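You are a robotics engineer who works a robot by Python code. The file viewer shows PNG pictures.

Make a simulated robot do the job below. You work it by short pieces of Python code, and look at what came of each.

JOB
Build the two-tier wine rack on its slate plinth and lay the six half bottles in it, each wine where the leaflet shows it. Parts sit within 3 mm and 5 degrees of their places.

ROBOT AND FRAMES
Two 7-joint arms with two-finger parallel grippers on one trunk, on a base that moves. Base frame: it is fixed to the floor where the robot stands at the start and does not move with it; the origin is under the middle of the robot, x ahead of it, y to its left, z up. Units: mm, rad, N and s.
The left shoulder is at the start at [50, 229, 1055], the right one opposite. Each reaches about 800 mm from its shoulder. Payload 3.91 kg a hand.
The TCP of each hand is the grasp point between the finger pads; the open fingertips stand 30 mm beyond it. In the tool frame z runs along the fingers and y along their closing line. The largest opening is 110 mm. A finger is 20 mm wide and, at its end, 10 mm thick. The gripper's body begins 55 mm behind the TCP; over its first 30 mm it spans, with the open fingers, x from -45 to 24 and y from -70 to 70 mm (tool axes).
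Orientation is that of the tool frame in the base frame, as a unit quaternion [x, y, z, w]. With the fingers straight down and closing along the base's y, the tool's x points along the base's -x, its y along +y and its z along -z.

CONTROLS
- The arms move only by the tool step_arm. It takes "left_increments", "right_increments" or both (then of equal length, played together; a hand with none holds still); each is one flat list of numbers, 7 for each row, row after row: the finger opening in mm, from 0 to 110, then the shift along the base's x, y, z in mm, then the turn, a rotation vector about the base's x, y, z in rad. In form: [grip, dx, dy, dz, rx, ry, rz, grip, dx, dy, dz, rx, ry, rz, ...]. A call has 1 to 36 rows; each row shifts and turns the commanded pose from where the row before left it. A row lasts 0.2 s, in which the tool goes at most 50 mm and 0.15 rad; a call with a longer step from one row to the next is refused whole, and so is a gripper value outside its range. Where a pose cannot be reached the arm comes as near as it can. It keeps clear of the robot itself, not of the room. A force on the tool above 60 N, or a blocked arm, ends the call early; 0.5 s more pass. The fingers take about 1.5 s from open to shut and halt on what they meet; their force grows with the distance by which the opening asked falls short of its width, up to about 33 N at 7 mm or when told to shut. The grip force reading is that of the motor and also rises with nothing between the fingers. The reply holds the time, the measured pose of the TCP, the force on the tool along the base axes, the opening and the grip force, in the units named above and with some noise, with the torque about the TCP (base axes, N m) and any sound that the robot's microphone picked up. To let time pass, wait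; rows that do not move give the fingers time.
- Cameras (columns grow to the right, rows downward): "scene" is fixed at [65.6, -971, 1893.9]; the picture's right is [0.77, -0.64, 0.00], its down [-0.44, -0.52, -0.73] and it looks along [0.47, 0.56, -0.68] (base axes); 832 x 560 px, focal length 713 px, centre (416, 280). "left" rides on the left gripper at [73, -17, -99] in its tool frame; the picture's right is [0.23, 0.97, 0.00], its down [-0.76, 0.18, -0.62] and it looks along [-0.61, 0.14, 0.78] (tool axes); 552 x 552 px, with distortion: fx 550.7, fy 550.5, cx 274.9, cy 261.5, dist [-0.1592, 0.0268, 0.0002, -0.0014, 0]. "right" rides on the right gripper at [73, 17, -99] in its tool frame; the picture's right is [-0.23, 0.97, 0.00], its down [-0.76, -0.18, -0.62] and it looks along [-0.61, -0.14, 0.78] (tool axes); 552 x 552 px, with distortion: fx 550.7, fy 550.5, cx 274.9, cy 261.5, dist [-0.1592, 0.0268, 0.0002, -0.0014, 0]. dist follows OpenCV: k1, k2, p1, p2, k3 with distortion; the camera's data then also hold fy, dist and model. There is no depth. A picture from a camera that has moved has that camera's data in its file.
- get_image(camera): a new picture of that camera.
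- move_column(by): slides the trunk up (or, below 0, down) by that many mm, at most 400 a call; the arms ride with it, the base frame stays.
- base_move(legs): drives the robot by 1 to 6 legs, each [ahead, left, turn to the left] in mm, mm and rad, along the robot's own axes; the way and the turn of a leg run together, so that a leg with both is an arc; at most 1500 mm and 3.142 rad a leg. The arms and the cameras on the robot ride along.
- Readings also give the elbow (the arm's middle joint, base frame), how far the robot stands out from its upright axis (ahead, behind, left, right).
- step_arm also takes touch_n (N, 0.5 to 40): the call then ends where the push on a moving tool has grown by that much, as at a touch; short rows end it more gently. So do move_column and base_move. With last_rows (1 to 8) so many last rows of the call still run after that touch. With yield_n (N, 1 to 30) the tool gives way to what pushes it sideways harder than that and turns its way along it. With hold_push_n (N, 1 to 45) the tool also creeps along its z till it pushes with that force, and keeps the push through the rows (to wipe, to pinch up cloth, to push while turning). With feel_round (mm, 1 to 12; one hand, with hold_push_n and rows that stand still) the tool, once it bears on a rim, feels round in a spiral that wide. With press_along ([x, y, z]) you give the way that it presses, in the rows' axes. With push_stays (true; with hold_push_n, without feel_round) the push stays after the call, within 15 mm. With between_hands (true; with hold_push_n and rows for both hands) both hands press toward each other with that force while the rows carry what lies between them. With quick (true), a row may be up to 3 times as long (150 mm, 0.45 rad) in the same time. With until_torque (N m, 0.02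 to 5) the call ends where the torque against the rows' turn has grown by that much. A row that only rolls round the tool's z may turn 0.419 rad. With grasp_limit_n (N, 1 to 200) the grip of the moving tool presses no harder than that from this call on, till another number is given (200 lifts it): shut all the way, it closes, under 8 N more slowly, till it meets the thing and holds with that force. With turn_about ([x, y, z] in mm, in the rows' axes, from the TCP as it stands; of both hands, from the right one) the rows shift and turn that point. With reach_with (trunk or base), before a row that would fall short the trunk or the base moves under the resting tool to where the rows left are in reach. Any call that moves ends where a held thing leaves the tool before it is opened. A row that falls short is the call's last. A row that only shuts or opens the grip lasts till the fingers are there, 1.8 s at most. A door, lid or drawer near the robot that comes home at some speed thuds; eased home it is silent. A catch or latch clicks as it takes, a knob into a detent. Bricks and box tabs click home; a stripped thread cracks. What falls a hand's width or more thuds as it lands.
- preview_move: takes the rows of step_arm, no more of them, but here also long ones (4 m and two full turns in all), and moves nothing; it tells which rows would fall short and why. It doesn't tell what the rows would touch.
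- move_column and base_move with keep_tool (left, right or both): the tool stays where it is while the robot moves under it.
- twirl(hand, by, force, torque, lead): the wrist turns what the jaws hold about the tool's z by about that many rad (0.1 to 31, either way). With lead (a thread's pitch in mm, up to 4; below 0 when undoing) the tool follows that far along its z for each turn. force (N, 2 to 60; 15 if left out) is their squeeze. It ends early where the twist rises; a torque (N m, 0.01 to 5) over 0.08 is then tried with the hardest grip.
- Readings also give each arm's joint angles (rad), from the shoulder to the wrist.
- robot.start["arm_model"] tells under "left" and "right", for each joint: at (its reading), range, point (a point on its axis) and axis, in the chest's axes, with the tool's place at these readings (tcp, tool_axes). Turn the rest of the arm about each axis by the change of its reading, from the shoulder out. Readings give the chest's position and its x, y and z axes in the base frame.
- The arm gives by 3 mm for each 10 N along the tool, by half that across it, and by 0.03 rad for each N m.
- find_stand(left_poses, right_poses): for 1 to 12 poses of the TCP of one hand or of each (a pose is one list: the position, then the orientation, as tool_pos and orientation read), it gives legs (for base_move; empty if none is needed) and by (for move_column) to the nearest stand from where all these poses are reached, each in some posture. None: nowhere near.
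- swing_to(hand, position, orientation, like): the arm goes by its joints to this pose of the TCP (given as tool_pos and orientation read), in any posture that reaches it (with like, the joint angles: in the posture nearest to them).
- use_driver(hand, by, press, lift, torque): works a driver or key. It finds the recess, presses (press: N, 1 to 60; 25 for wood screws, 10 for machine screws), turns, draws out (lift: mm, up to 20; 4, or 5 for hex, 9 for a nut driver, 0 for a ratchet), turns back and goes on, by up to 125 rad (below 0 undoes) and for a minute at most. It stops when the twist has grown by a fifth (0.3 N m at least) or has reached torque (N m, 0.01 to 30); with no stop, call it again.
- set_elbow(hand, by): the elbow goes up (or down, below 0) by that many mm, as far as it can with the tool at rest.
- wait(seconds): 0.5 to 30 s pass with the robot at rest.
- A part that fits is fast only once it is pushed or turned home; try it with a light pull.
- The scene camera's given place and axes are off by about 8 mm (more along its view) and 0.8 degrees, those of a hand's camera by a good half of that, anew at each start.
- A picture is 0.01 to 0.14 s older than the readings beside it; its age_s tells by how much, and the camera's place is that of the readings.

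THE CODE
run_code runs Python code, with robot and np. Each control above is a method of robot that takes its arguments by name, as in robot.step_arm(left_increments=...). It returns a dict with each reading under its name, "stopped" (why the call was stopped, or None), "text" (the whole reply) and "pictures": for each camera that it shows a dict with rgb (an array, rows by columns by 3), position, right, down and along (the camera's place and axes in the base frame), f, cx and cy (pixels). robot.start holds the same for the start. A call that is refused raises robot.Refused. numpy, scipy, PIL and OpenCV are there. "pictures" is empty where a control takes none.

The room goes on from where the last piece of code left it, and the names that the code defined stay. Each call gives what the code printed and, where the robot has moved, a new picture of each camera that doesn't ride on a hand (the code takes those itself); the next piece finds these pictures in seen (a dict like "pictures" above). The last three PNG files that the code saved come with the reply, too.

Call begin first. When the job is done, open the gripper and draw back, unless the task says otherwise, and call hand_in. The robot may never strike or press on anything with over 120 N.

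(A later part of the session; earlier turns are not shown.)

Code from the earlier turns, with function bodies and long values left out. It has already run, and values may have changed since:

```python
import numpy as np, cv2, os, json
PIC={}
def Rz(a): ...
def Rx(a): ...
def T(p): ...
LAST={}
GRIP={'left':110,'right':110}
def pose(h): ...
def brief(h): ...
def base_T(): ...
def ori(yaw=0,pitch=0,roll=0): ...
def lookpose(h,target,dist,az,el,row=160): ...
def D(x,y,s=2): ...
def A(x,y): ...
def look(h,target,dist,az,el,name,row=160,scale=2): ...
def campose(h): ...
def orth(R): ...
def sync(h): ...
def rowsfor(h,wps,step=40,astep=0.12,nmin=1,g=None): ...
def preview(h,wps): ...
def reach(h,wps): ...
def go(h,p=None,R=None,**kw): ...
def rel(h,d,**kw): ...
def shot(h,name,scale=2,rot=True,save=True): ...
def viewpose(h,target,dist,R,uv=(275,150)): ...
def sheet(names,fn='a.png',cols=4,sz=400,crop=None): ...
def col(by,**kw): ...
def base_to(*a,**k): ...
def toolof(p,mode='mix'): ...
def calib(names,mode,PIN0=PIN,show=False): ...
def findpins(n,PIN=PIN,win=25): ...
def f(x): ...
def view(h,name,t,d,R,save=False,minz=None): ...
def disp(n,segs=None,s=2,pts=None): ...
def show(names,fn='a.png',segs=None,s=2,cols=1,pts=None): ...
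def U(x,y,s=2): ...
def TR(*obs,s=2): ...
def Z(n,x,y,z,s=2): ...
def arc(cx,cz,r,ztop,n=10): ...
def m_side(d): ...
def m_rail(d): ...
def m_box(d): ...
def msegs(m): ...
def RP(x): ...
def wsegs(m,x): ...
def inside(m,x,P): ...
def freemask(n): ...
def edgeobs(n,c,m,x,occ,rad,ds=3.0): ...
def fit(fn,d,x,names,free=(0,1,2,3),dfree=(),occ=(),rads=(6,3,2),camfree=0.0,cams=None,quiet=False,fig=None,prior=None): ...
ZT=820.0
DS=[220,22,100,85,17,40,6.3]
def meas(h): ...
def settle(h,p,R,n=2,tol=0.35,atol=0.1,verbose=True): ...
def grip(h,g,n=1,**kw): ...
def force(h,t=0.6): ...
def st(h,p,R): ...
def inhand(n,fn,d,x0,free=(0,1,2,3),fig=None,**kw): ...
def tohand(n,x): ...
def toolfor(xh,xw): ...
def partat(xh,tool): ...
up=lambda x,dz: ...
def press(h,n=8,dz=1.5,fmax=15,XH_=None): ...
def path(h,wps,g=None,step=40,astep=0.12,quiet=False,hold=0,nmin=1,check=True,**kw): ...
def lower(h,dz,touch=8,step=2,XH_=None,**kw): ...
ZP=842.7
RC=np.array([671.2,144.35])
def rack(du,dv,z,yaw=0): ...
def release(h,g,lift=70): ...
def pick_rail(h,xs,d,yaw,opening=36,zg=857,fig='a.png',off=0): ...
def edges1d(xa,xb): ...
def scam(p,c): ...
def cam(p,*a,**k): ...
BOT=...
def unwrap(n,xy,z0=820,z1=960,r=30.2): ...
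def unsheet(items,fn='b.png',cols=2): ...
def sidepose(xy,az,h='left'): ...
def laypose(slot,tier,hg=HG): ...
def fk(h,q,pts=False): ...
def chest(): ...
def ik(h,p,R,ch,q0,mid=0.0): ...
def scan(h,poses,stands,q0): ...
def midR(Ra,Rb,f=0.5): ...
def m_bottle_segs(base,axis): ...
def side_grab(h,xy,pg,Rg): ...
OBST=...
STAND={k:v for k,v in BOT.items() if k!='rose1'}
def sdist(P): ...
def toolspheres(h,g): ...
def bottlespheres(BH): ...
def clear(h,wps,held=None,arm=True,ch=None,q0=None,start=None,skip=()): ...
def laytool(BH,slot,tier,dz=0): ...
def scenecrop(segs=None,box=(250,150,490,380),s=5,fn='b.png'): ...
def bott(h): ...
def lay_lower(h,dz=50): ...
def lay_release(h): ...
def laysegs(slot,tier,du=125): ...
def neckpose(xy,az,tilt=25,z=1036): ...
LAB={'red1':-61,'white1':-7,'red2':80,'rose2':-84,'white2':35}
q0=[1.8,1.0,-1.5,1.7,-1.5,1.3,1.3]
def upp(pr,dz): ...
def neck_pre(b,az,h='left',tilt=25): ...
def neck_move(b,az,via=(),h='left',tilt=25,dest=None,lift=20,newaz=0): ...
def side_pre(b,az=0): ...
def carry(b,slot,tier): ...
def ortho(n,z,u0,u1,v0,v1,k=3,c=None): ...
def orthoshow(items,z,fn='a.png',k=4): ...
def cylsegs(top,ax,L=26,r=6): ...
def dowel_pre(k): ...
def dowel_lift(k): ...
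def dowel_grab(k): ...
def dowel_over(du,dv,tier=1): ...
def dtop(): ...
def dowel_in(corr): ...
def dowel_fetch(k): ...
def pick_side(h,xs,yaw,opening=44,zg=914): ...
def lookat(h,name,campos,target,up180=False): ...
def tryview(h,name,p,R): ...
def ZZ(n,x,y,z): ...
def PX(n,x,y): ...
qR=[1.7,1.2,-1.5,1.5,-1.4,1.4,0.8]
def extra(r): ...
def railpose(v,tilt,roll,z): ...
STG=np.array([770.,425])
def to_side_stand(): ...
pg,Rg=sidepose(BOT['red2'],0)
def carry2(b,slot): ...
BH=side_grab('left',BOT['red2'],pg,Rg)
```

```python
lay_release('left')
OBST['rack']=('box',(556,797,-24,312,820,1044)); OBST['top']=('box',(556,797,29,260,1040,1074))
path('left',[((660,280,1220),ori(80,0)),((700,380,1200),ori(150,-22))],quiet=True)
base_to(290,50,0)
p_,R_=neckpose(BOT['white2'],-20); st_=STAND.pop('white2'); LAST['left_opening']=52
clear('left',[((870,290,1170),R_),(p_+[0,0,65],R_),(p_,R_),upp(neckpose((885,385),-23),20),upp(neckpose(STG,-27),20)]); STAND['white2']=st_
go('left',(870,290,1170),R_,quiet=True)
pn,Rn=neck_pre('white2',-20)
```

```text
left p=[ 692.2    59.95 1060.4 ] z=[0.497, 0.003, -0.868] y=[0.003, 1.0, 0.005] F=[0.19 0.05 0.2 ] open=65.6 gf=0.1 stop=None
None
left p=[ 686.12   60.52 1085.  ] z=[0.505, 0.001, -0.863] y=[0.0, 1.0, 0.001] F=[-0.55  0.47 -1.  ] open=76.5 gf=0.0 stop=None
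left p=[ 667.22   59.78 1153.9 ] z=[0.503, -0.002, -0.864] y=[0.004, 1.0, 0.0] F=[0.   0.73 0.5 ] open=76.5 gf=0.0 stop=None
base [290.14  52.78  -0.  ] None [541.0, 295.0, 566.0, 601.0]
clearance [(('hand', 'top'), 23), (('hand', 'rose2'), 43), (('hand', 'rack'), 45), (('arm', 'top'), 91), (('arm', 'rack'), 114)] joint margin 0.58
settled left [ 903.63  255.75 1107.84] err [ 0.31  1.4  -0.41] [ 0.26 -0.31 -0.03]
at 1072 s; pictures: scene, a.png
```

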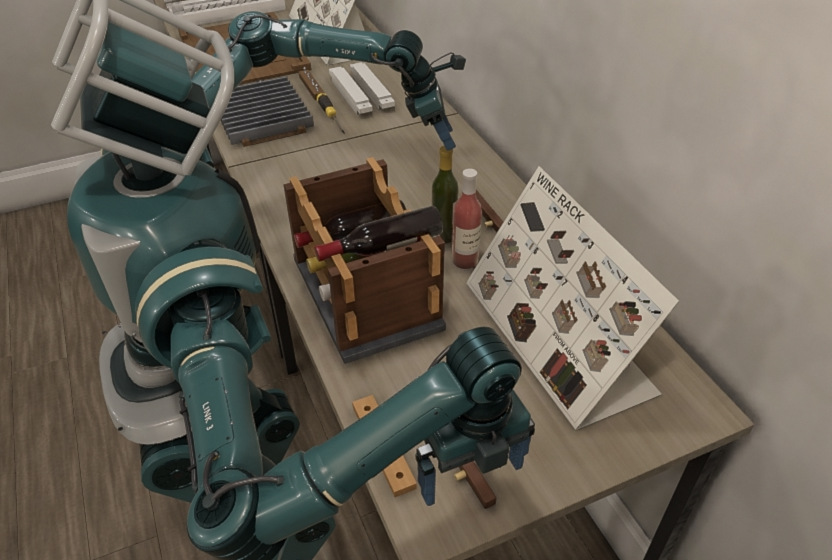

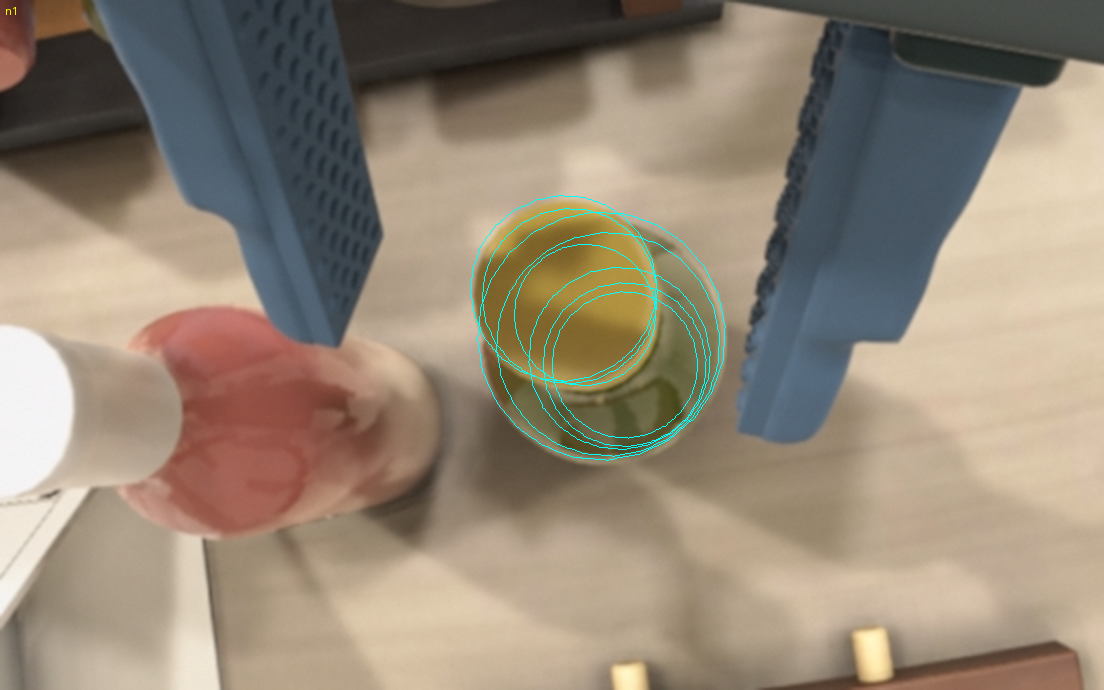

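```python
neck_move('white2',-20,via=[(890,390)]); os.remove('b.png')
to_side_stand()
pg,Rg=side_pre('white2')
```

```text
settled left [ 904.46  254.44 1044.6 ] err [1.14 0.09 1.35] [-0.06  0.39 -0.06]
left p=[ 903.49  253.96 1044.7 ] z=[0.389, -0.146, -0.909] y=[-0.345, -0.938, 0.003] F=[ 1.49 -1.24 -0.4 ] open=27.7 gf=33.1 stop=None
[ 0.15 -0.12 -6.81]
settled left [ 765.85  426.54 1063.36] err [-1.13  0.    0.11] [ 0.03  0.1  -0.  ]
stopped in row 16 (l [-0.93 -0.22  0.77]
F [ 0.74  0.2  -0.43]
left p=[ 765.24  425.76 1044.2 ] z=[0.378, -0.19, -0.906] y=[-0.453, -0.891, -0.002] F=[ 0.27 -0.23 -0.1 ] open=51.7 gf=0.0 stop=None
base [216.99  38.45  -0.01] None [477.0, 295.0, 586.0, 601.0]
chest [219.3, -19.0, 1080.0] [-299.0, 204.0] None
[ 664.37  430.96 1118.6 ] [ 504.94 -509.26 1031.5 ]
clearance [(('hand', 'white2'), 30), (('hand', 'rack'), 43), (('arm', 'rack'), 62), (('hand', 'top'), 95), (('arm', 'top'), 112)] joint margin 0.26
settled left [691.75 424.83 960.14] err [ 1.42 -0.17 -0.86] [-0.    0.06  0.27]
[1.852, 1.627, -1.93, 2.238, -2.459, 0.752, 1.014] [ 270.71  579.78 1070.  ]
at 1103 s; pictures: scene, a.png
```

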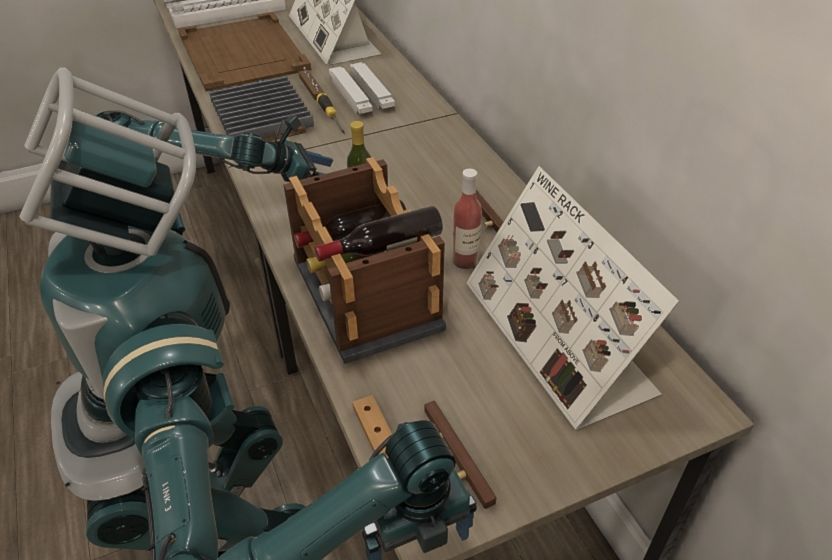

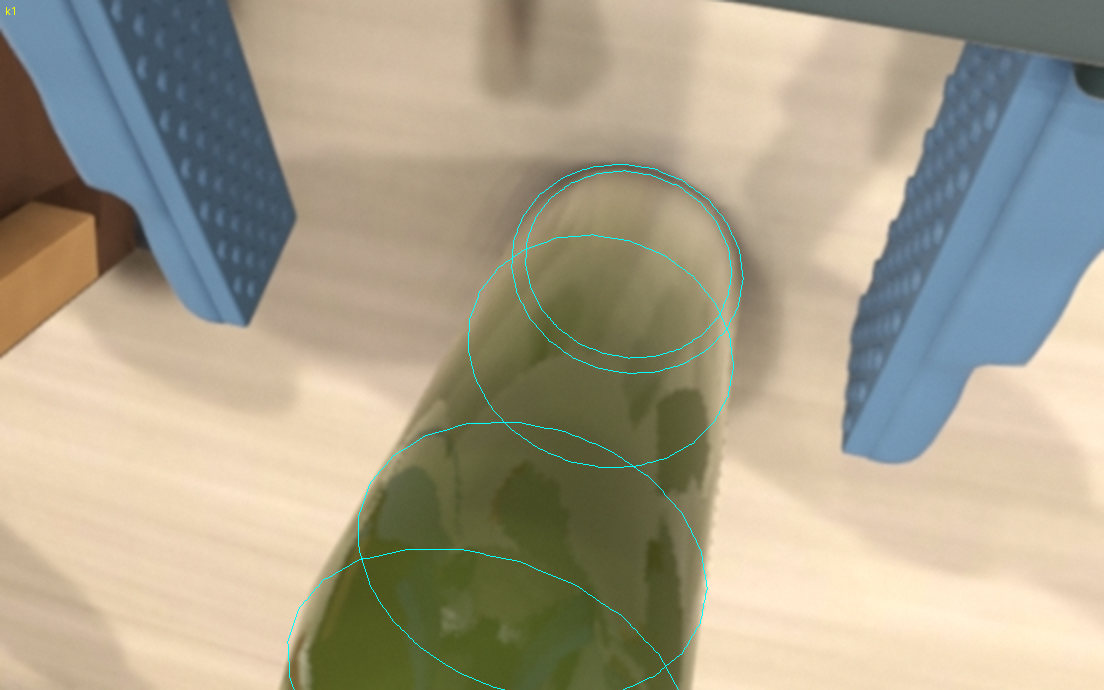

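```python
BOT['white2']=[770.5,424.7]; pg,Rg=sidepose(BOT['white2'],0)
BH=side_grab('left',BOT['white2'],pg,Rg); os.remove('a.png')
carry2('white2',0); print(bott('left'))
lay_lower('left')
```

```text
settled left [755.85 424.37 923.79] err [ 0.07 -0.33  0.29] [-0.07  0.04 -0.14]
left p=[755.37 423.92 924.7 ] z=[0.865, -0.006, -0.502] y=[-0.007, -1.0, 0.001] F=[ 0.45  0.23 -0.3 ] open=59.6 gf=33.5 stop=None
F [-0.37 -0.06 -6.68] M [-0.03  0.1   0.01] com ahead mm [14.41  4.05 -0.  ]
[-82.53   0.    64.68] [ 0.87  0.   -0.5 ]
chest [219.5, -18.2, 1193.1] [-411.0, 92.0] None
clearance [(('held', 'top'), 23), (('hand', 'top'), 45), (('held', 'rack'), 53), (('hand', 'rack'), 75), (('held', 'rose2'), 107)] joint margin 0.3
settled left [ 692.61  143.74 1103.24] err [ 0.24 -0.58  0.94] [-0.04 -0.07 -0.23]
[ 0.22  0.46 -6.79] [-0.03  0.1  -0.03] [ 514.32  435.21 1277.7 ]
(array([ 125.29,   -0.84, 1089.15]), [-1.0, 0.004, -0.003])
stopped in row 25 (left hand): (array([ 124.61,   -0.2 , 1043.86]), [-1.0, 0.0, 0.002]) [-1.17 -1.37 -5.1 ]
F [-0.46 -0.79 -2.97] M [0.01 0.34 0.13] (array([ 124.69,   -0.31, 1043.83]), [-1.0, 0.0, 0.002])
F [-0.29  0.06 -0.55] M [-0.01  0.18  0.07] (array([ 124.69,   -0.31, 1043.84]), [-1.0, 0.0, 0.001])
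F [1.26 0.43 2.83] M [0.03 0.25 0.12] (array([ 124.68,   -0.39, 1043.78]), [-1.0, 0.0, 0.001])
at 1137 s; pictures: scene, b.png
```

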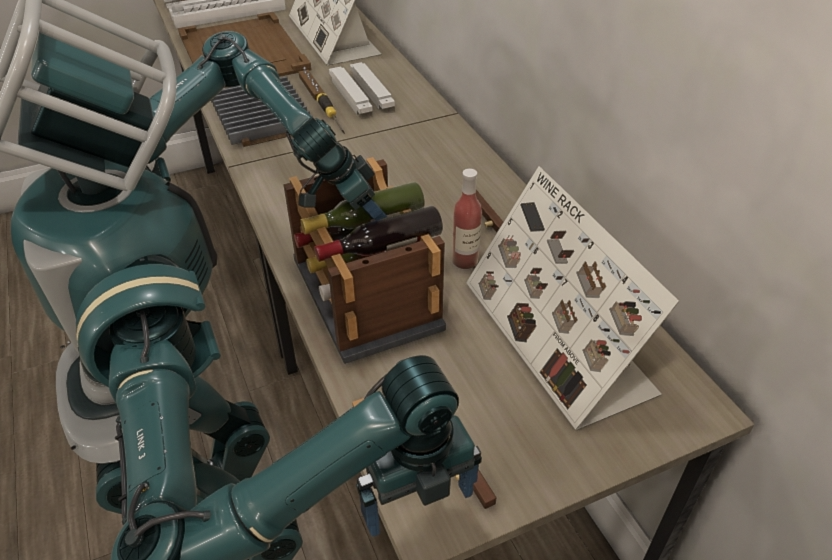

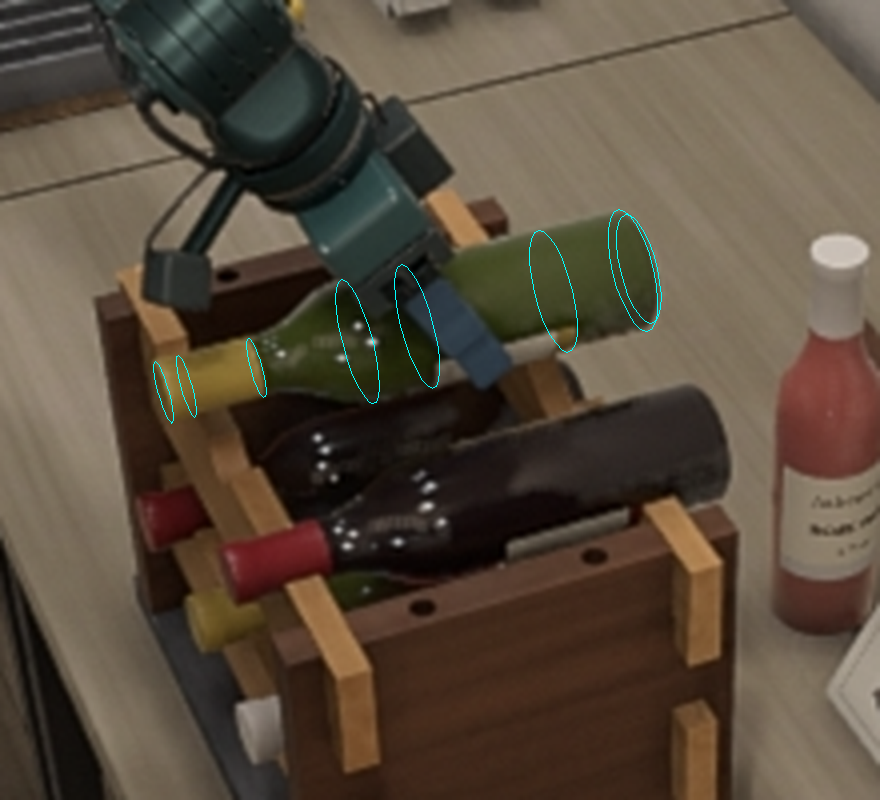

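```python
lay_release('left')
def toolspheres(h,g):
    S_=[(x,y,z,15) for x in (-30,9) for y in (-55,-20,20,55) for z in (-70,-95)]+[(0,0,-130,48),(0,0,-190,55),(78,17 if h=='right' else -17,-112,28),(45,0,-135,15),(-52,-15,-120,28),(-52,15,-120,28)]
    S_+=[(0,s*(g/2+6),z,10) for s in (-1,1) for z in (20,0,-20,-40)]
    return np.array(S_,float)
path('left',[((660,280,1220),ori(80,0)),((700,380,1200),ori(140,-22))],quiet=True)
base_to(300,50,0)
p_,R_=neckpose(BOT['rose2'],-50); st_=STAND.pop('rose2'); LAST['left_opening']=52
c=clear('left',[((890,200,1180),R_),(p_+[0,0,65],R_),(p_,R_),upp(neckpose((915,280),-22),20),upp(neckpose((895,410),6),20),upp(neckpose(STG,34),20)]); STAND['rose2']=st_
assert c>12
go('left',(890,200,1180),R_,quiet=True)
pn,Rn=neck_pre('rose2',-50)
```

```text
left p=[ 690.74  143.88 1058.6 ] z=[0.499, 0.0, -0.867] y=[0.002, 1.0, 0.001] F=[-0.67 -1.33 -1.  ] open=65.6 gf=0.1 stop=None
None
left p=[ 686.01  143.7  1082.1 ] z=[0.499, 0.0, -0.867] y=[0.002, 1.0, 0.001] F=[0.06 0.54 0.5 ] open=76.5 gf=0.2 stop=None
left p=[ 666.59  144.78 1152.8 ] z=[0.499, 0.0, -0.867] y=[0.002, 1.0, 0.001] F=[ 0.66  0.6  -0.1 ] open=76.5 gf=0.1 stop=None
base [301.42  52.94  -0.01] None [539.0, 295.0, 566.0, 600.0]
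clearance [(('hand', 'top'), 25), (('hand', 'rack'), 46), (('hand', 'leaflet'), 80), (('arm', 'top'), 82), (('arm', 'rack'), 108)] joint margin 0.48
settled left [ 911.45  155.84 1108.54] err [ 0.72 -0.45  0.29] [-0.33 -0.03  0.02]
at 1153 s; pictures: scene, a.png
```

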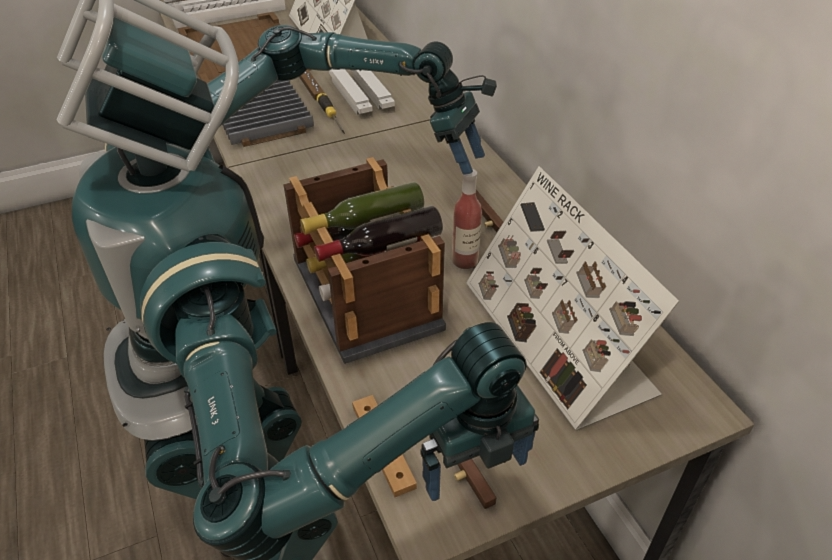

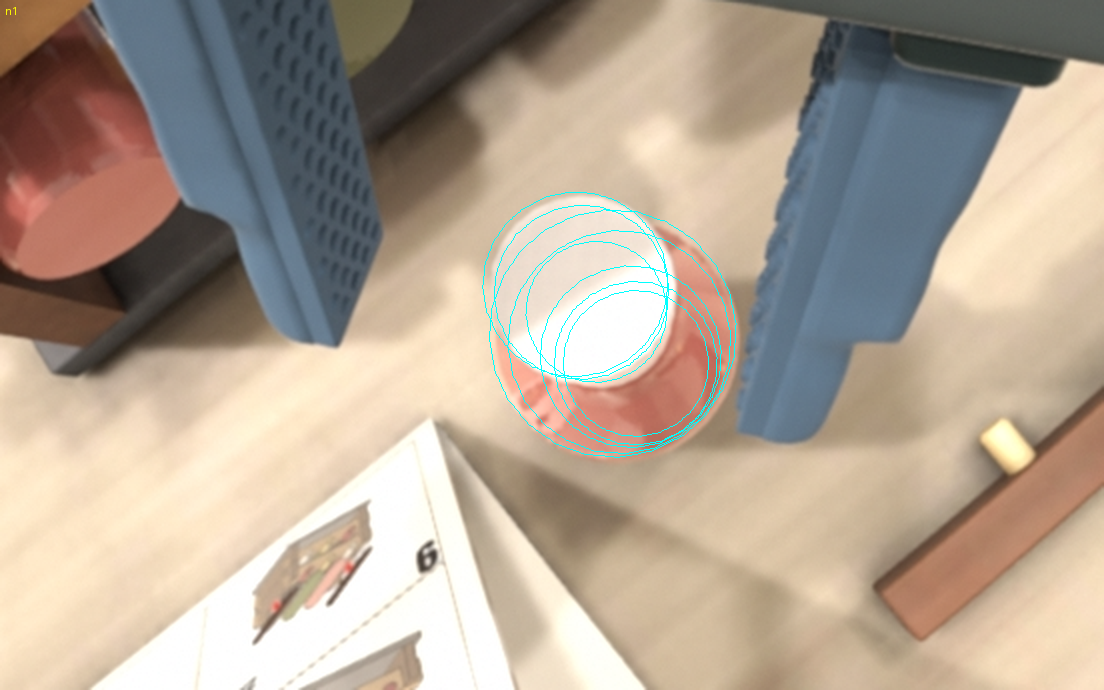

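```python
BOT['rose2']=[913.7,154.0]
neck_move('rose2',-50,via=[(915,280),(895,410)]); os.remove('b.png')
to_side_stand()
pg,Rg=side_pre('rose2')
```

```text
settled left [ 910.97  157.24 1043.39] err [-0.56  0.65  0.14] [ 0.11 -0.16 -0.04]
left p=[ 910.54  156.43 1042.5 ] z=[0.272, -0.323, -0.906] y=[-0.766, -0.642, -0.001] F=[-0.3   1.06  1.3 ] open=27.5 gf=32.9 stop=None
[ 0.22 -0.11 -6.34]
settled left [ 767.74  422.44 1063.37] err [ 0.55 -0.67  0.12] [ 0.    0.14 -0.03]
stopped in row 17 (l [0.96 0.   0.4 ]
F [-0.8   0.56 -0.82]
left p=[ 767.63  422.07 1043.1 ] z=[0.348, 0.234, -0.908] y=[0.559, -0.829, 0.0] F=[-0.49  0.28  0.6 ] open=52.5 gf=0.1 stop=None
base [209.75  42.03  -0.  ] None [468.0, 295.0, 589.0, 600.0]
chest [217.0, -14.2, 1079.7] [-298.0, 205.0] None
[ 651.09  431.27 1112.7 ] [ 500.76 -504.72 1024.  ]
clearance [(('hand', 'rose2'), 30), (('hand', 'rack'), 43), (('arm', 'rack'), 62), (('hand', 'top'), 95), (('arm', 'top'), 112)] joint margin 0.26
settled left [689.73 425.75 961.68] err [-0.6   0.75  0.68] [ 0.09  0.14 -0.29]
[1.953, 1.614, -2.028, 2.231, -2.45, 0.756, 1.005] [ 268.89  580.73 1073.1 ]
at 1187 s; pictures: scene, a.png
```

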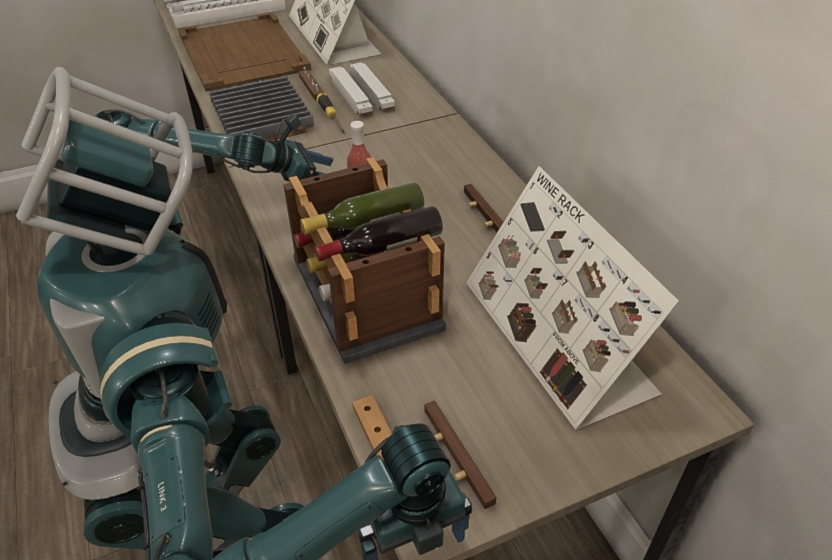

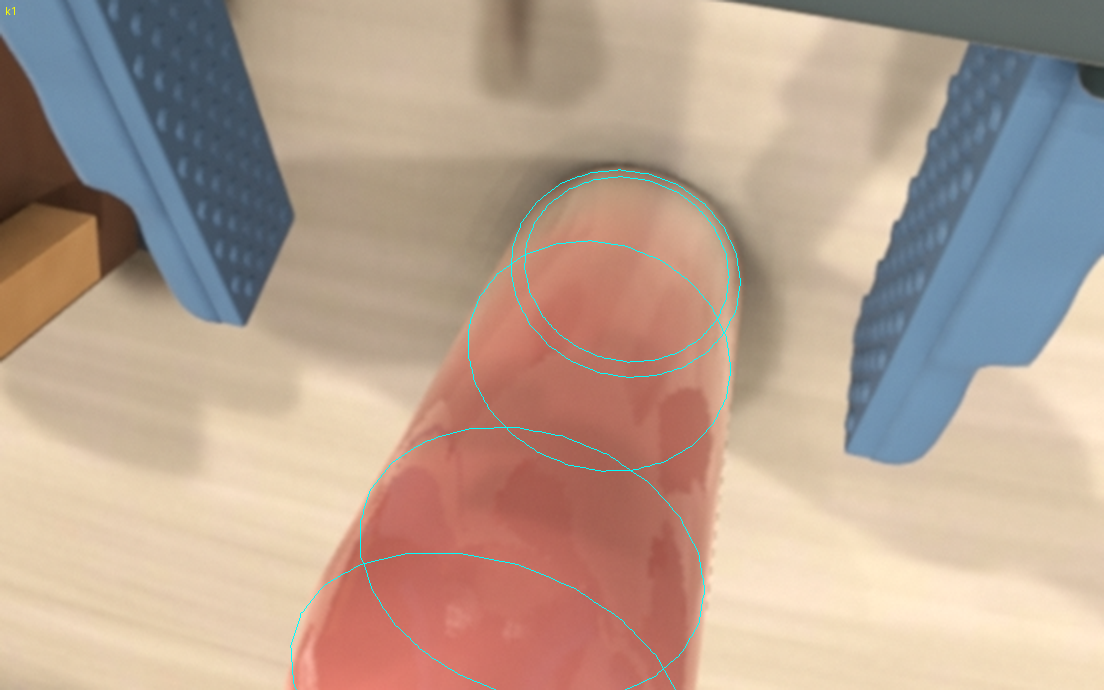

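```python
BH=side_grab('left',BOT['rose2'],pg,Rg); os.remove('a.png')
carry2('rose2',1); print(bott('left'))
lay_lower('left')
```

```text
settled left [755.84 425.99 924.32] err [0.56 0.99 0.82] [0.13 0.17 0.34]
left p=[754.34 423.52 925.1 ] z=[0.863, 0.004, -0.505] y=[0.003, -1.0, -0.003] F=[-0.79 -0.53 -0.1 ] open=59.5 gf=33.3 stop=None
F [ 0.11 -0.1  -6.72] M [0.02 0.12 0.03] com ahead mm [17.77 -2.73 -0.  ]
[-83.27   0.    64.97] [ 0.86  0.   -0.5 ]
chest [216.0, -15.0, 1187.0] [-407.0, 96.0] None
clearance [(('held', 'top'), 23), (('hand', 'top'), 45), (('held', 'rack'), 53), (('hand', 'rack'), 75), (('arm', 'top'), 178)] joint margin 0.3
settled left [ 692.33  229.16 1102.29] err [ 0.65 -0.16  0.35] [ 0.09 -0.11 -0.28]
[-0.19  0.03 -6.98] [0.  0.1 0. ] [ 459.94  493.78 1276.6 ]
(array([ 125.94,   84.08, 1088.32]), [-1.0, 0.006, -0.002])
stopped in row 24 (left hand): (array([ 123.42,   85.  , 1044.69]), [-1.0, 0.001, 0.002]) [ 0.18 -0.26 -5.9 ]
F [-0.05  0.05 -2.97] M [0.02 0.17 0.06] (array([ 123.63,   84.9 , 1044.78]), [-1.0, 0.001, 0.0])
F [-0.11 -0.41 -0.15] M [0.01 0.22 0.  ] (array([ 123.64,   84.99, 1044.81]), [-1.0, 0.001, 0.0])
F [0.38 0.18 2.33] M [0.02 0.22 0.07] (array([ 123.65,   84.88, 1044.73]), [-1.0, 0.001, -0.0])
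at 1222 s; pictures: scene, b.png
```

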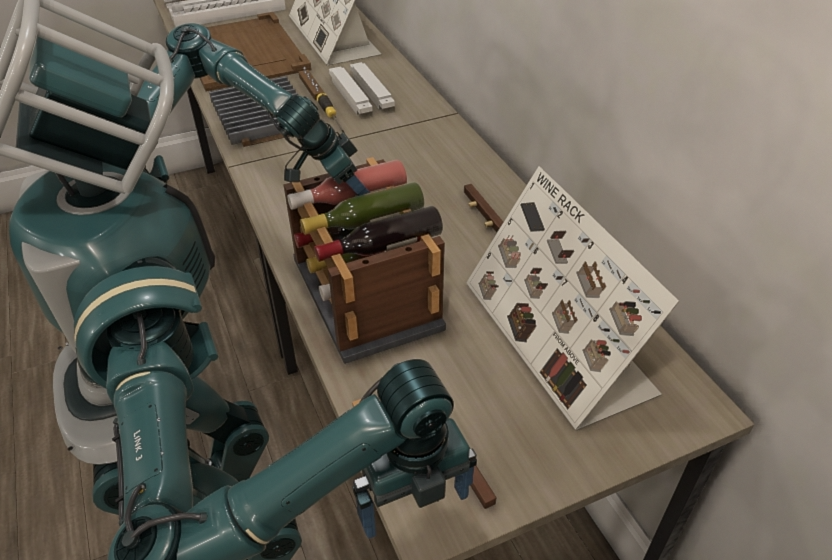

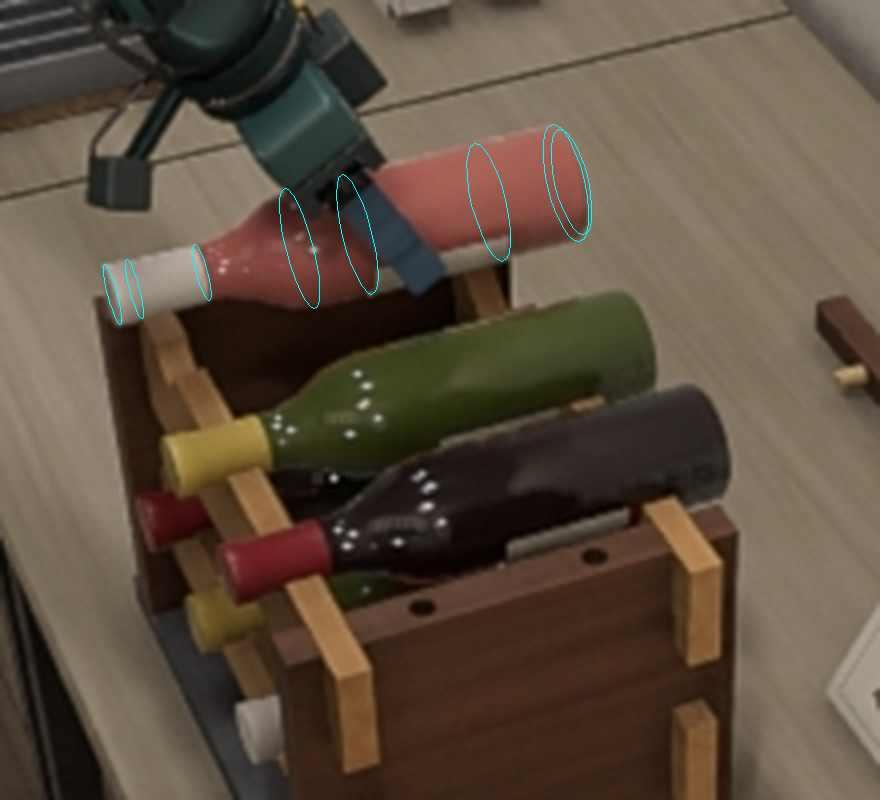

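```python
rel('left',[0,0,7],quiet=True,check=False); rel('left',[0.9,0,0],quiet=True,check=False); print(bott('left'))
lay_lower('left',10)
lay_release('left'); GRIP['left']=110
go('left',(640,200,1220),ori(0,0),quiet=True)
base_to(270,35,0); col(1275-LAST['chest position'][2])
view('left','m1',(575,144,1043),300,ori(-13,-26))
go('left',(680,180,1250),ori(90,-15),quiet=True)
view('left','m2',(785,144,1043),320,ori(167,-26))
orthoshow([('m2',60,140),('m1',-130,-50)],ZP+200)
for n in ('m1','m2'): print(cam(n)['position']-[*RC,0])
```

```text
(array([ 125.77,   85.72, 1048.49]), [-1.0, 0.003, -0.003])
stopped in row 5 (left hand):  (array([ 125.6 ,   85.76, 1044.08]), [-1.0, 0.0, -0.002]) [-0.03 -1.36 -5.2 ]
F [-0.31 -0.56 -2.81] M [0.01 0.23 0.02] (array([ 125.72,   85.7 , 1044.04]), [-1.0, 0.0, -0.002])
F [-0.54 -0.3  -0.96] M [0.01 0.26 0.06] (array([ 125.74,   85.66, 1044.01]), [-1.0, 0.0, -0.002])
F [ 0.41 -0.17  2.35] M [0.05 0.25 0.12] (array([ 125.71,   85.63, 1044.  ]), [-1.0, 0.0, -0.002])
left p=[ 691.96  230.44 1058.4 ] z=[0.505, -0.002, -0.863] y=[-0.001, 1.0, -0.003] F=[0.21 0.37 0.9 ] open=65.6 gf=0.1 stop=None
None
left p=[ 686.14  227.87 1083.5 ] z=[0.505, -0.002, -0.863] y=[-0.001, 1.0, -0.003] F=[ 0.33 -0.43 -0.9 ] open=76.4 gf=0.0 stop=None
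left p=[ 666.83  230.03 1153.7 ] z=[0.505, -0.003, -0.863] y=[0.001, 1.0, -0.002] F=[ 0.2  -0.36 -1.  ] open=76.4 gf=0.2 stop=None
base [272.31  40.08  -0.  ] None [473.0, 295.0, 462.0, 600.0]
chest [273.4, -37.4, 1274.9] [-495.0, 8.0] None
m1 [ 590.91  126.2  1220.42] elbow [ 584.78  394.46 1382.7 ]
m2 [ 769.73  163.76 1240.32] elbow [ 511.02  419.22 1474.3 ]
[-103.88  -34.46 1346.03]
[ 121.48   33.93 1363.89]
at 1245 s; pictures: scene, a.png
```

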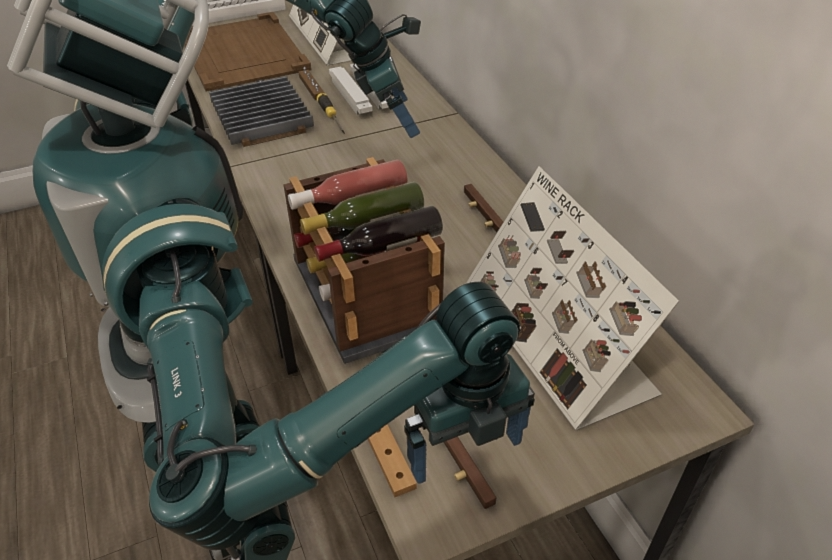

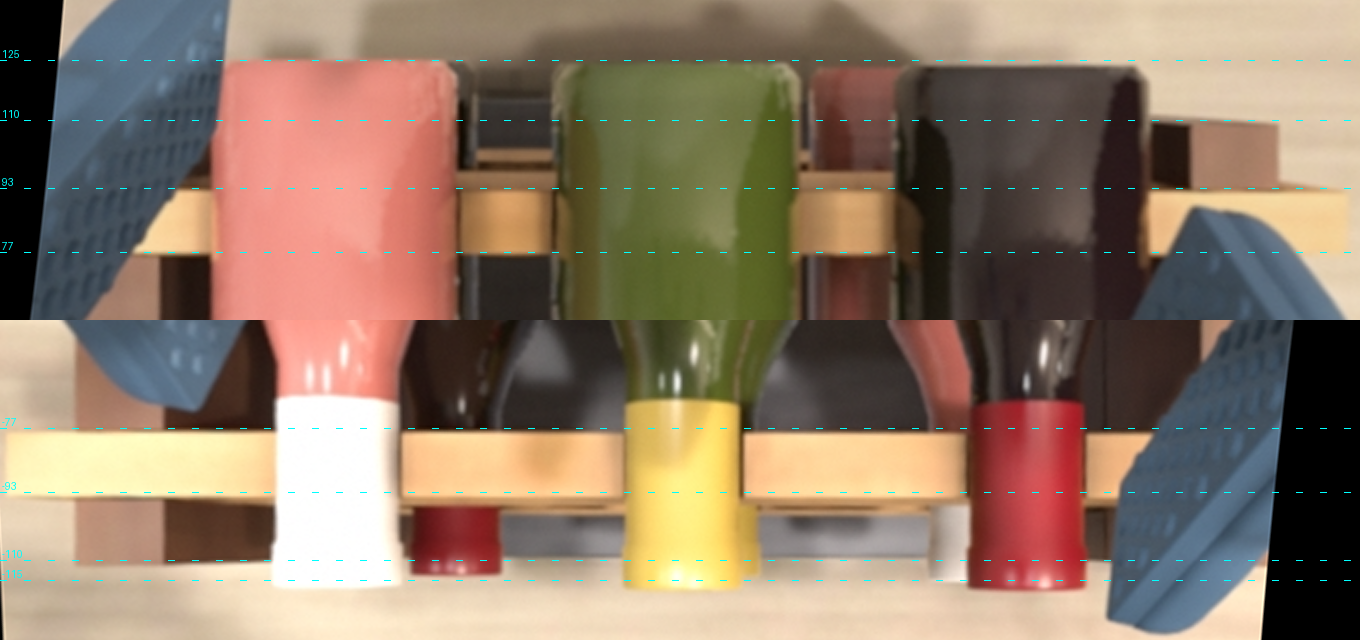

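```python
go('left',(620,400,1270),ori(120,-10),quiet=True)
col(1200-LAST['chest position'][2]); brief('left'); brief('right')
view('right','c1',(665,-296,835),330,ori(-5,-5))
view('right','c2',(665,-296,835),330,ori(-90,-25))
xc1,DC=fit(m_box,[220,20,22],[672.5,-296,ZT,92.6],['c1','c2','a1','a6','a5','a3'],free=(0,1,3),dfree=(0,1,2),camfree=0.6,rads=(6,3,2))
show(['c1','c2'],segs=wsegs(m_box(DC),xc1))
```

```text
chest [272.8, -37.7, 1202.7] [-421.0, 82.0] None
left p=[ 620.43  400.64 1195.4 ] z=[0.084, -0.148, -0.985] y=[-0.866, -0.499, 0.001] F=[-0.43 -1.06  0.2 ] open=109.9 gf=0.2 stop=None
right p=[ 561.57 -511.52 1145.8 ] z=[-0.0, 0.003, -1.0] y=[1.0, 0.0, -0.0] F=[ 0.34 -0.11 -0.7 ] open=109.7 gf=0.1 stop=None
c1 [ 611.35 -274.06 1035.73] elbow [ 415.51 -488.59 1190.8 ]
c2 [ 682.18 -312.63 1042.56] elbow [ 397.6  -492.48 1190.  ]
pose [ 672.29 -296.1   820.     92.38    0.      0.  ] dims [218.92  20.76  21.2 ] n 1112 med px 0.27 off [[0.1, -0.9, -0.3], [0.3, -0.1, 0.5], [0.2, 0.8, 0.1], [-0.3, -0.3, -0.3], [-0.1, 0.1, -0.1], [-0.2, 0.4, -0.0]]
at 1255 s; pictures: scene, a.png
```

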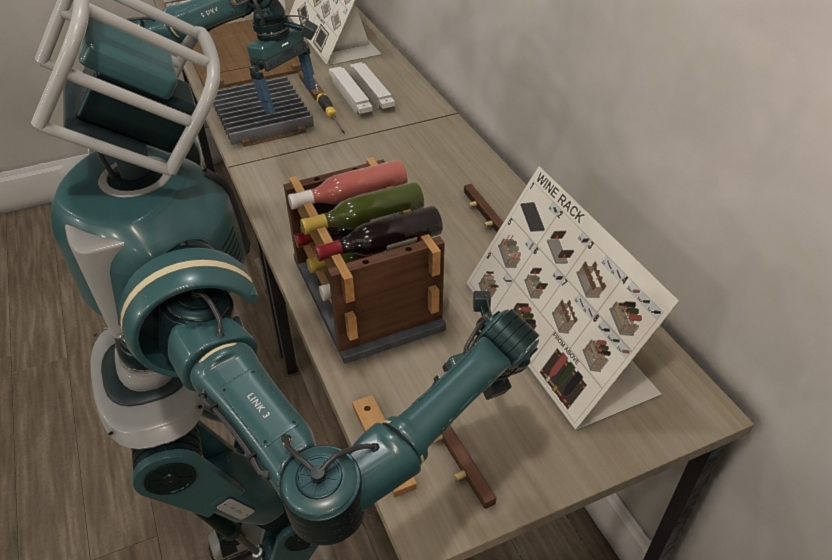

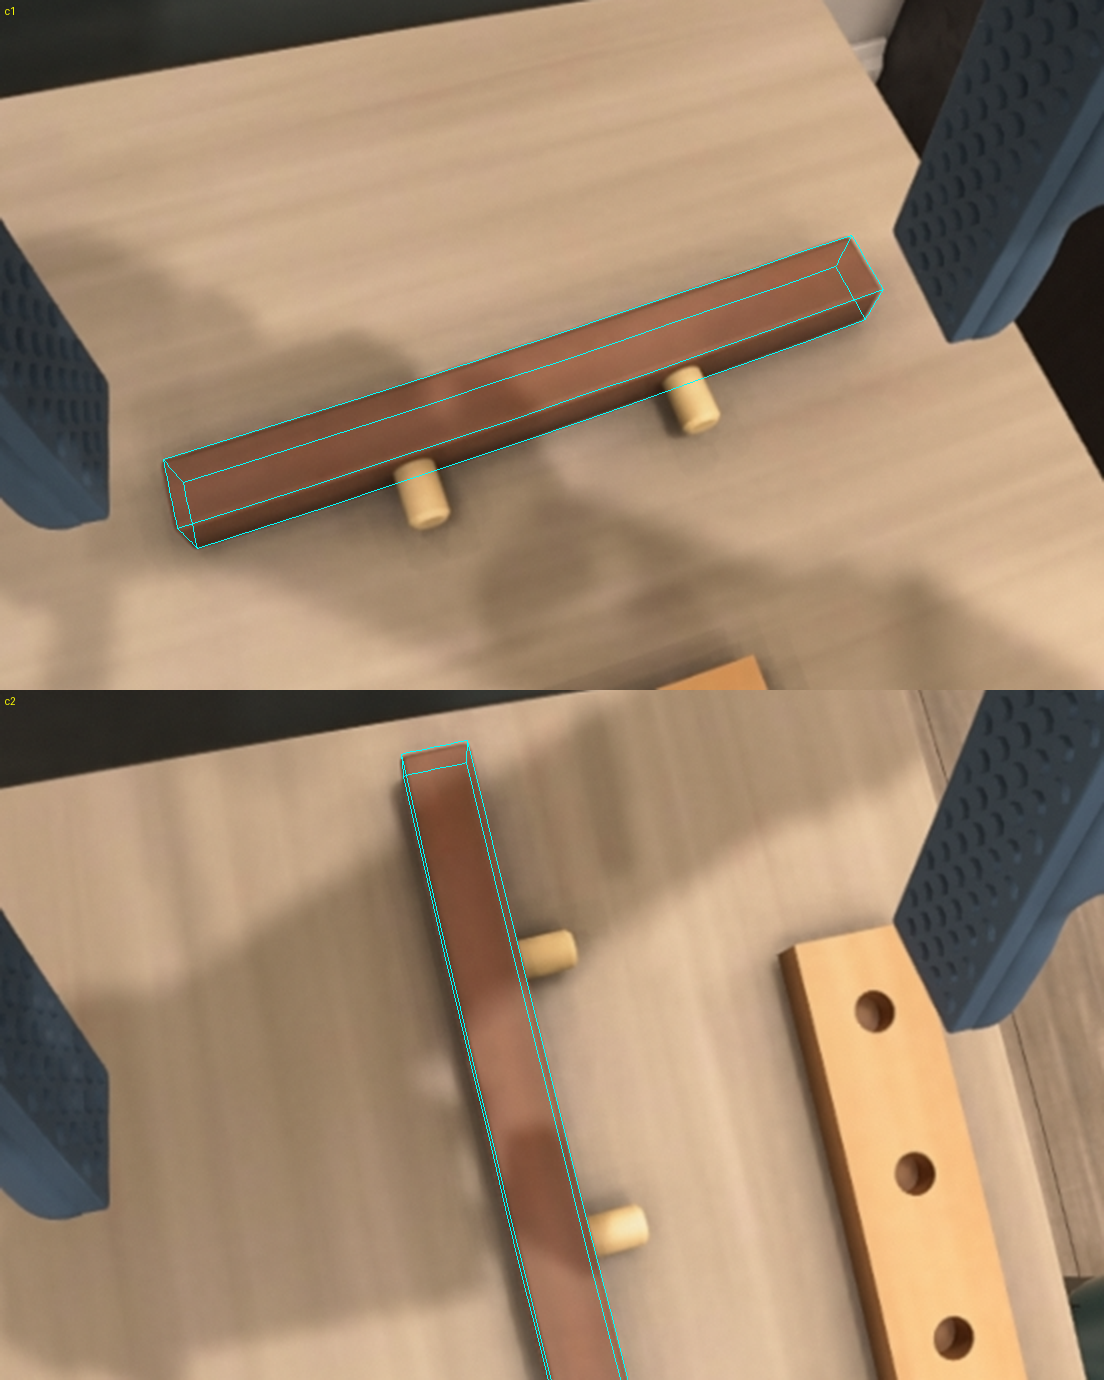

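```python
def barframe(c,yaw):
    Rz_=Rz(np.radians(yaw)); z=Rz_@[1,0,0]; x=Rz_@[0,1,0]; return np.array(c,float),np.stack([x,np.cross(z,x),z],1)
B1=barframe((672.3,-296.1,831),2.38)
for a,b in [((428,515),(643,1222)),((700,420),(573,946))]:
    X,e=TR(('c1',*a),('c2',*b)); print(B1[1].T@(X-B1[0]),e)
def barsegs(B):
    c,R=B; S_=msegs(m_box([220,22,22]))-[0,0,11]
    for x_ in (-42,42): S_=np.r_[S_,cylsegs([x_,0,-29],[0,0,-1],18)]
    return S_@R.T+c
show(['c1'],segs=barsegs(B1))
HB=np.array([690,-230,1080.])
RA=ori(0,0,45); RB=Rx(np.radians(-45))@ori(180,0)
pA=HB+RA[:,0]*85-RA[:,2]*22; pB=HB+RB[:,0]*8-RB[:,2]*25
print(RA,RB,pA,pB)
for st_ in [(u,-230,z) for u in (200,260) for z in (1130,1200)]:
    scan('right',[(np.array([668.8,-211,853]),ori(-87.6,0)),(pA,RA),(pA-RA[:,2]*70,RA)],[st_],qR)
    scan('left',[(pB-RB[:,2]*80,RB),(pB,RB)],[st_],q0)
```

```text
[ 42.72   3.06 -26.73] [0.2, 0.2]
[-40.66   3.23 -27.01] [0.5, 0.5]
[[-1.    0.    0.  ]
 [ 0.    0.71  0.71]
 [ 0.    0.71 -0.71]] [[ 1.   -0.    0.  ]
 [-0.   -0.71 -0.71]
 [ 0.    0.71 -0.71]] [ 605.   -245.56 1095.56] [ 698.   -212.32 1097.68]
(200, -230, 1130) 0.55(j2) el[560, -480, 1100] 0.57(j4) el[500, -640, 1130] 0.61(j4) el[470, -670, 1160]
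(200, -230, 1130) 0.72(j6) el[500, 180, 1190] 0.86(j6) el[520, 150, 1160]
(200, -230, 1200) 0.52(j2) el[550, -480, 1120] 0.52(j4) el[490, -650, 1150] 0.52(j4) el[470, -680, 1180]
(200, -230, 1200) 0.81(j6) el[490, 190, 1220] 0.92(j4) el[520, 160, 1190]
(260, -230, 1130) 0.60(j2) el[620, -500, 1110] 0.35(j4) el[550, -660, 1140] 0.39(j4) el[510, -690, 1160]
(260, -230, 1130) 0.75(j4) el[530, 210, 1190] 0.70(j4) el[560, 180, 1160]
(260, -230, 1200) 0.58(j2) el[610, -490, 1120] 0.29(j4) el[540, -670, 1160] 0.29(j4) el[510, -700, 1190]
(260, -230, 1200) 0.66(j4) el[530, 220, 1210] 0.65(j4) el[560, 180, 1180]
at 1255 s; pictures: a.png
```

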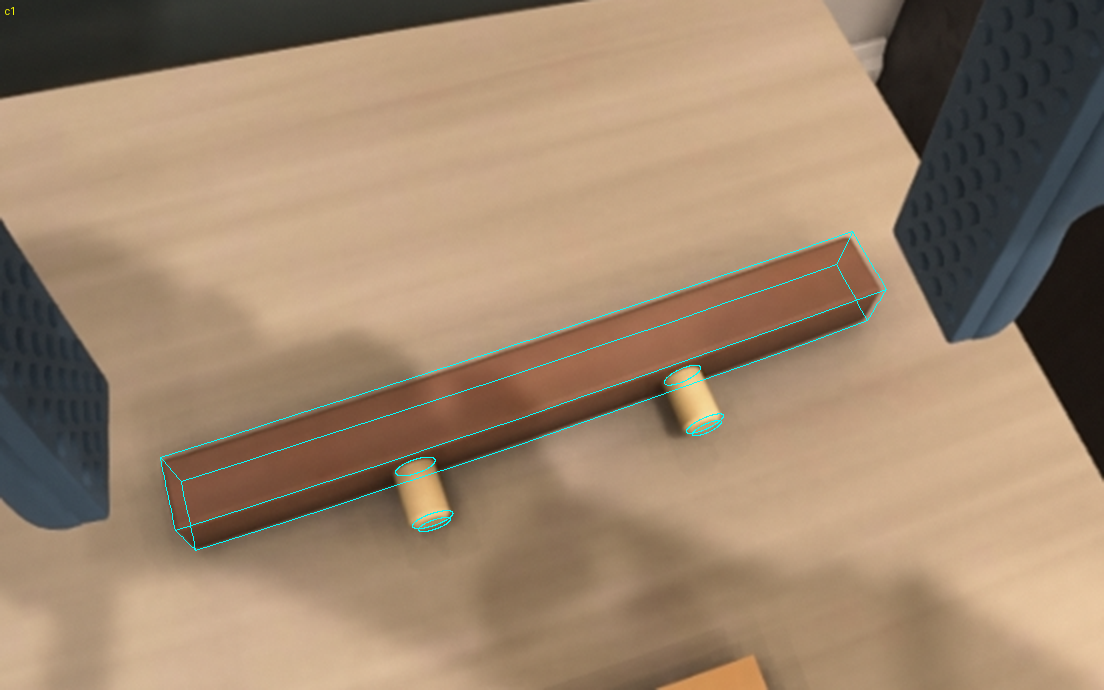

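```python
print(base_T(), chest())
for h in ('left','right'):
    print(h, pose(h), GRIP[h])
```

```text
[272.53  40.04  -0.  ] (array([ 273.05,   38.21, 1202.3 ]), array([[ 1.,  0.,  0.],
       [-0.,  1., -0.],
       [ 0.,  0.,  1.]]))
left (array([ 620.67,  400.91, 1195.3 ]), array([[ 0.49, -0.87,  0.08],
       [-0.85, -0.5 , -0.15],
       [ 0.17, -0.  , -0.99]])) 110
right (array([ 681.42, -311.53, 1041.8 ]), array([[-0.  ,  1.  ,  0.  ],
       [ 0.91,  0.  ,  0.42],
       [ 0.42,  0.  , -0.91]])) 110
at 1255 s; pictures: none, as the robot has not moved
```

```python
shot('right','c1a',save=False)
show(['c1a'],'a.png',segs=barsegs(B1))
scenecrop(barsegs(B1),box=(200,100,600,420),s=3)
print(DS, DC, xc1, OBST)
```

```text
[220, 22, 100, 85, 17, 40, 6.3] [218.92  20.76  21.2 ] [ 672.29 -296.1   820.     92.38    0.      0.  ] {'rack': ('box', (556, 797, -24, 312, 820, 1044)), 'dowels': ('box', (540, 581, -327, -126, 820, 865)), 'cap1': ('box', (640, 690, -406, -186, 820, 843)), 'table': ('box', (513, 1190, -450, 2000, 700, 820)), 'wall': ('box', (1208, 1400, -2000, 2000, 0, 3000)), 'leaflet': ('leaf', None), 'cab': ('box', (635, 1300, -1700, -895, 0, 2200)), 'prop': ('box', (900, 1070, -266, -256, 820, 900)), 'top': ('box', (556, 797, 29, 260, 1040, 1074))}
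at 1255 s; pictures: a.png, b.png
```

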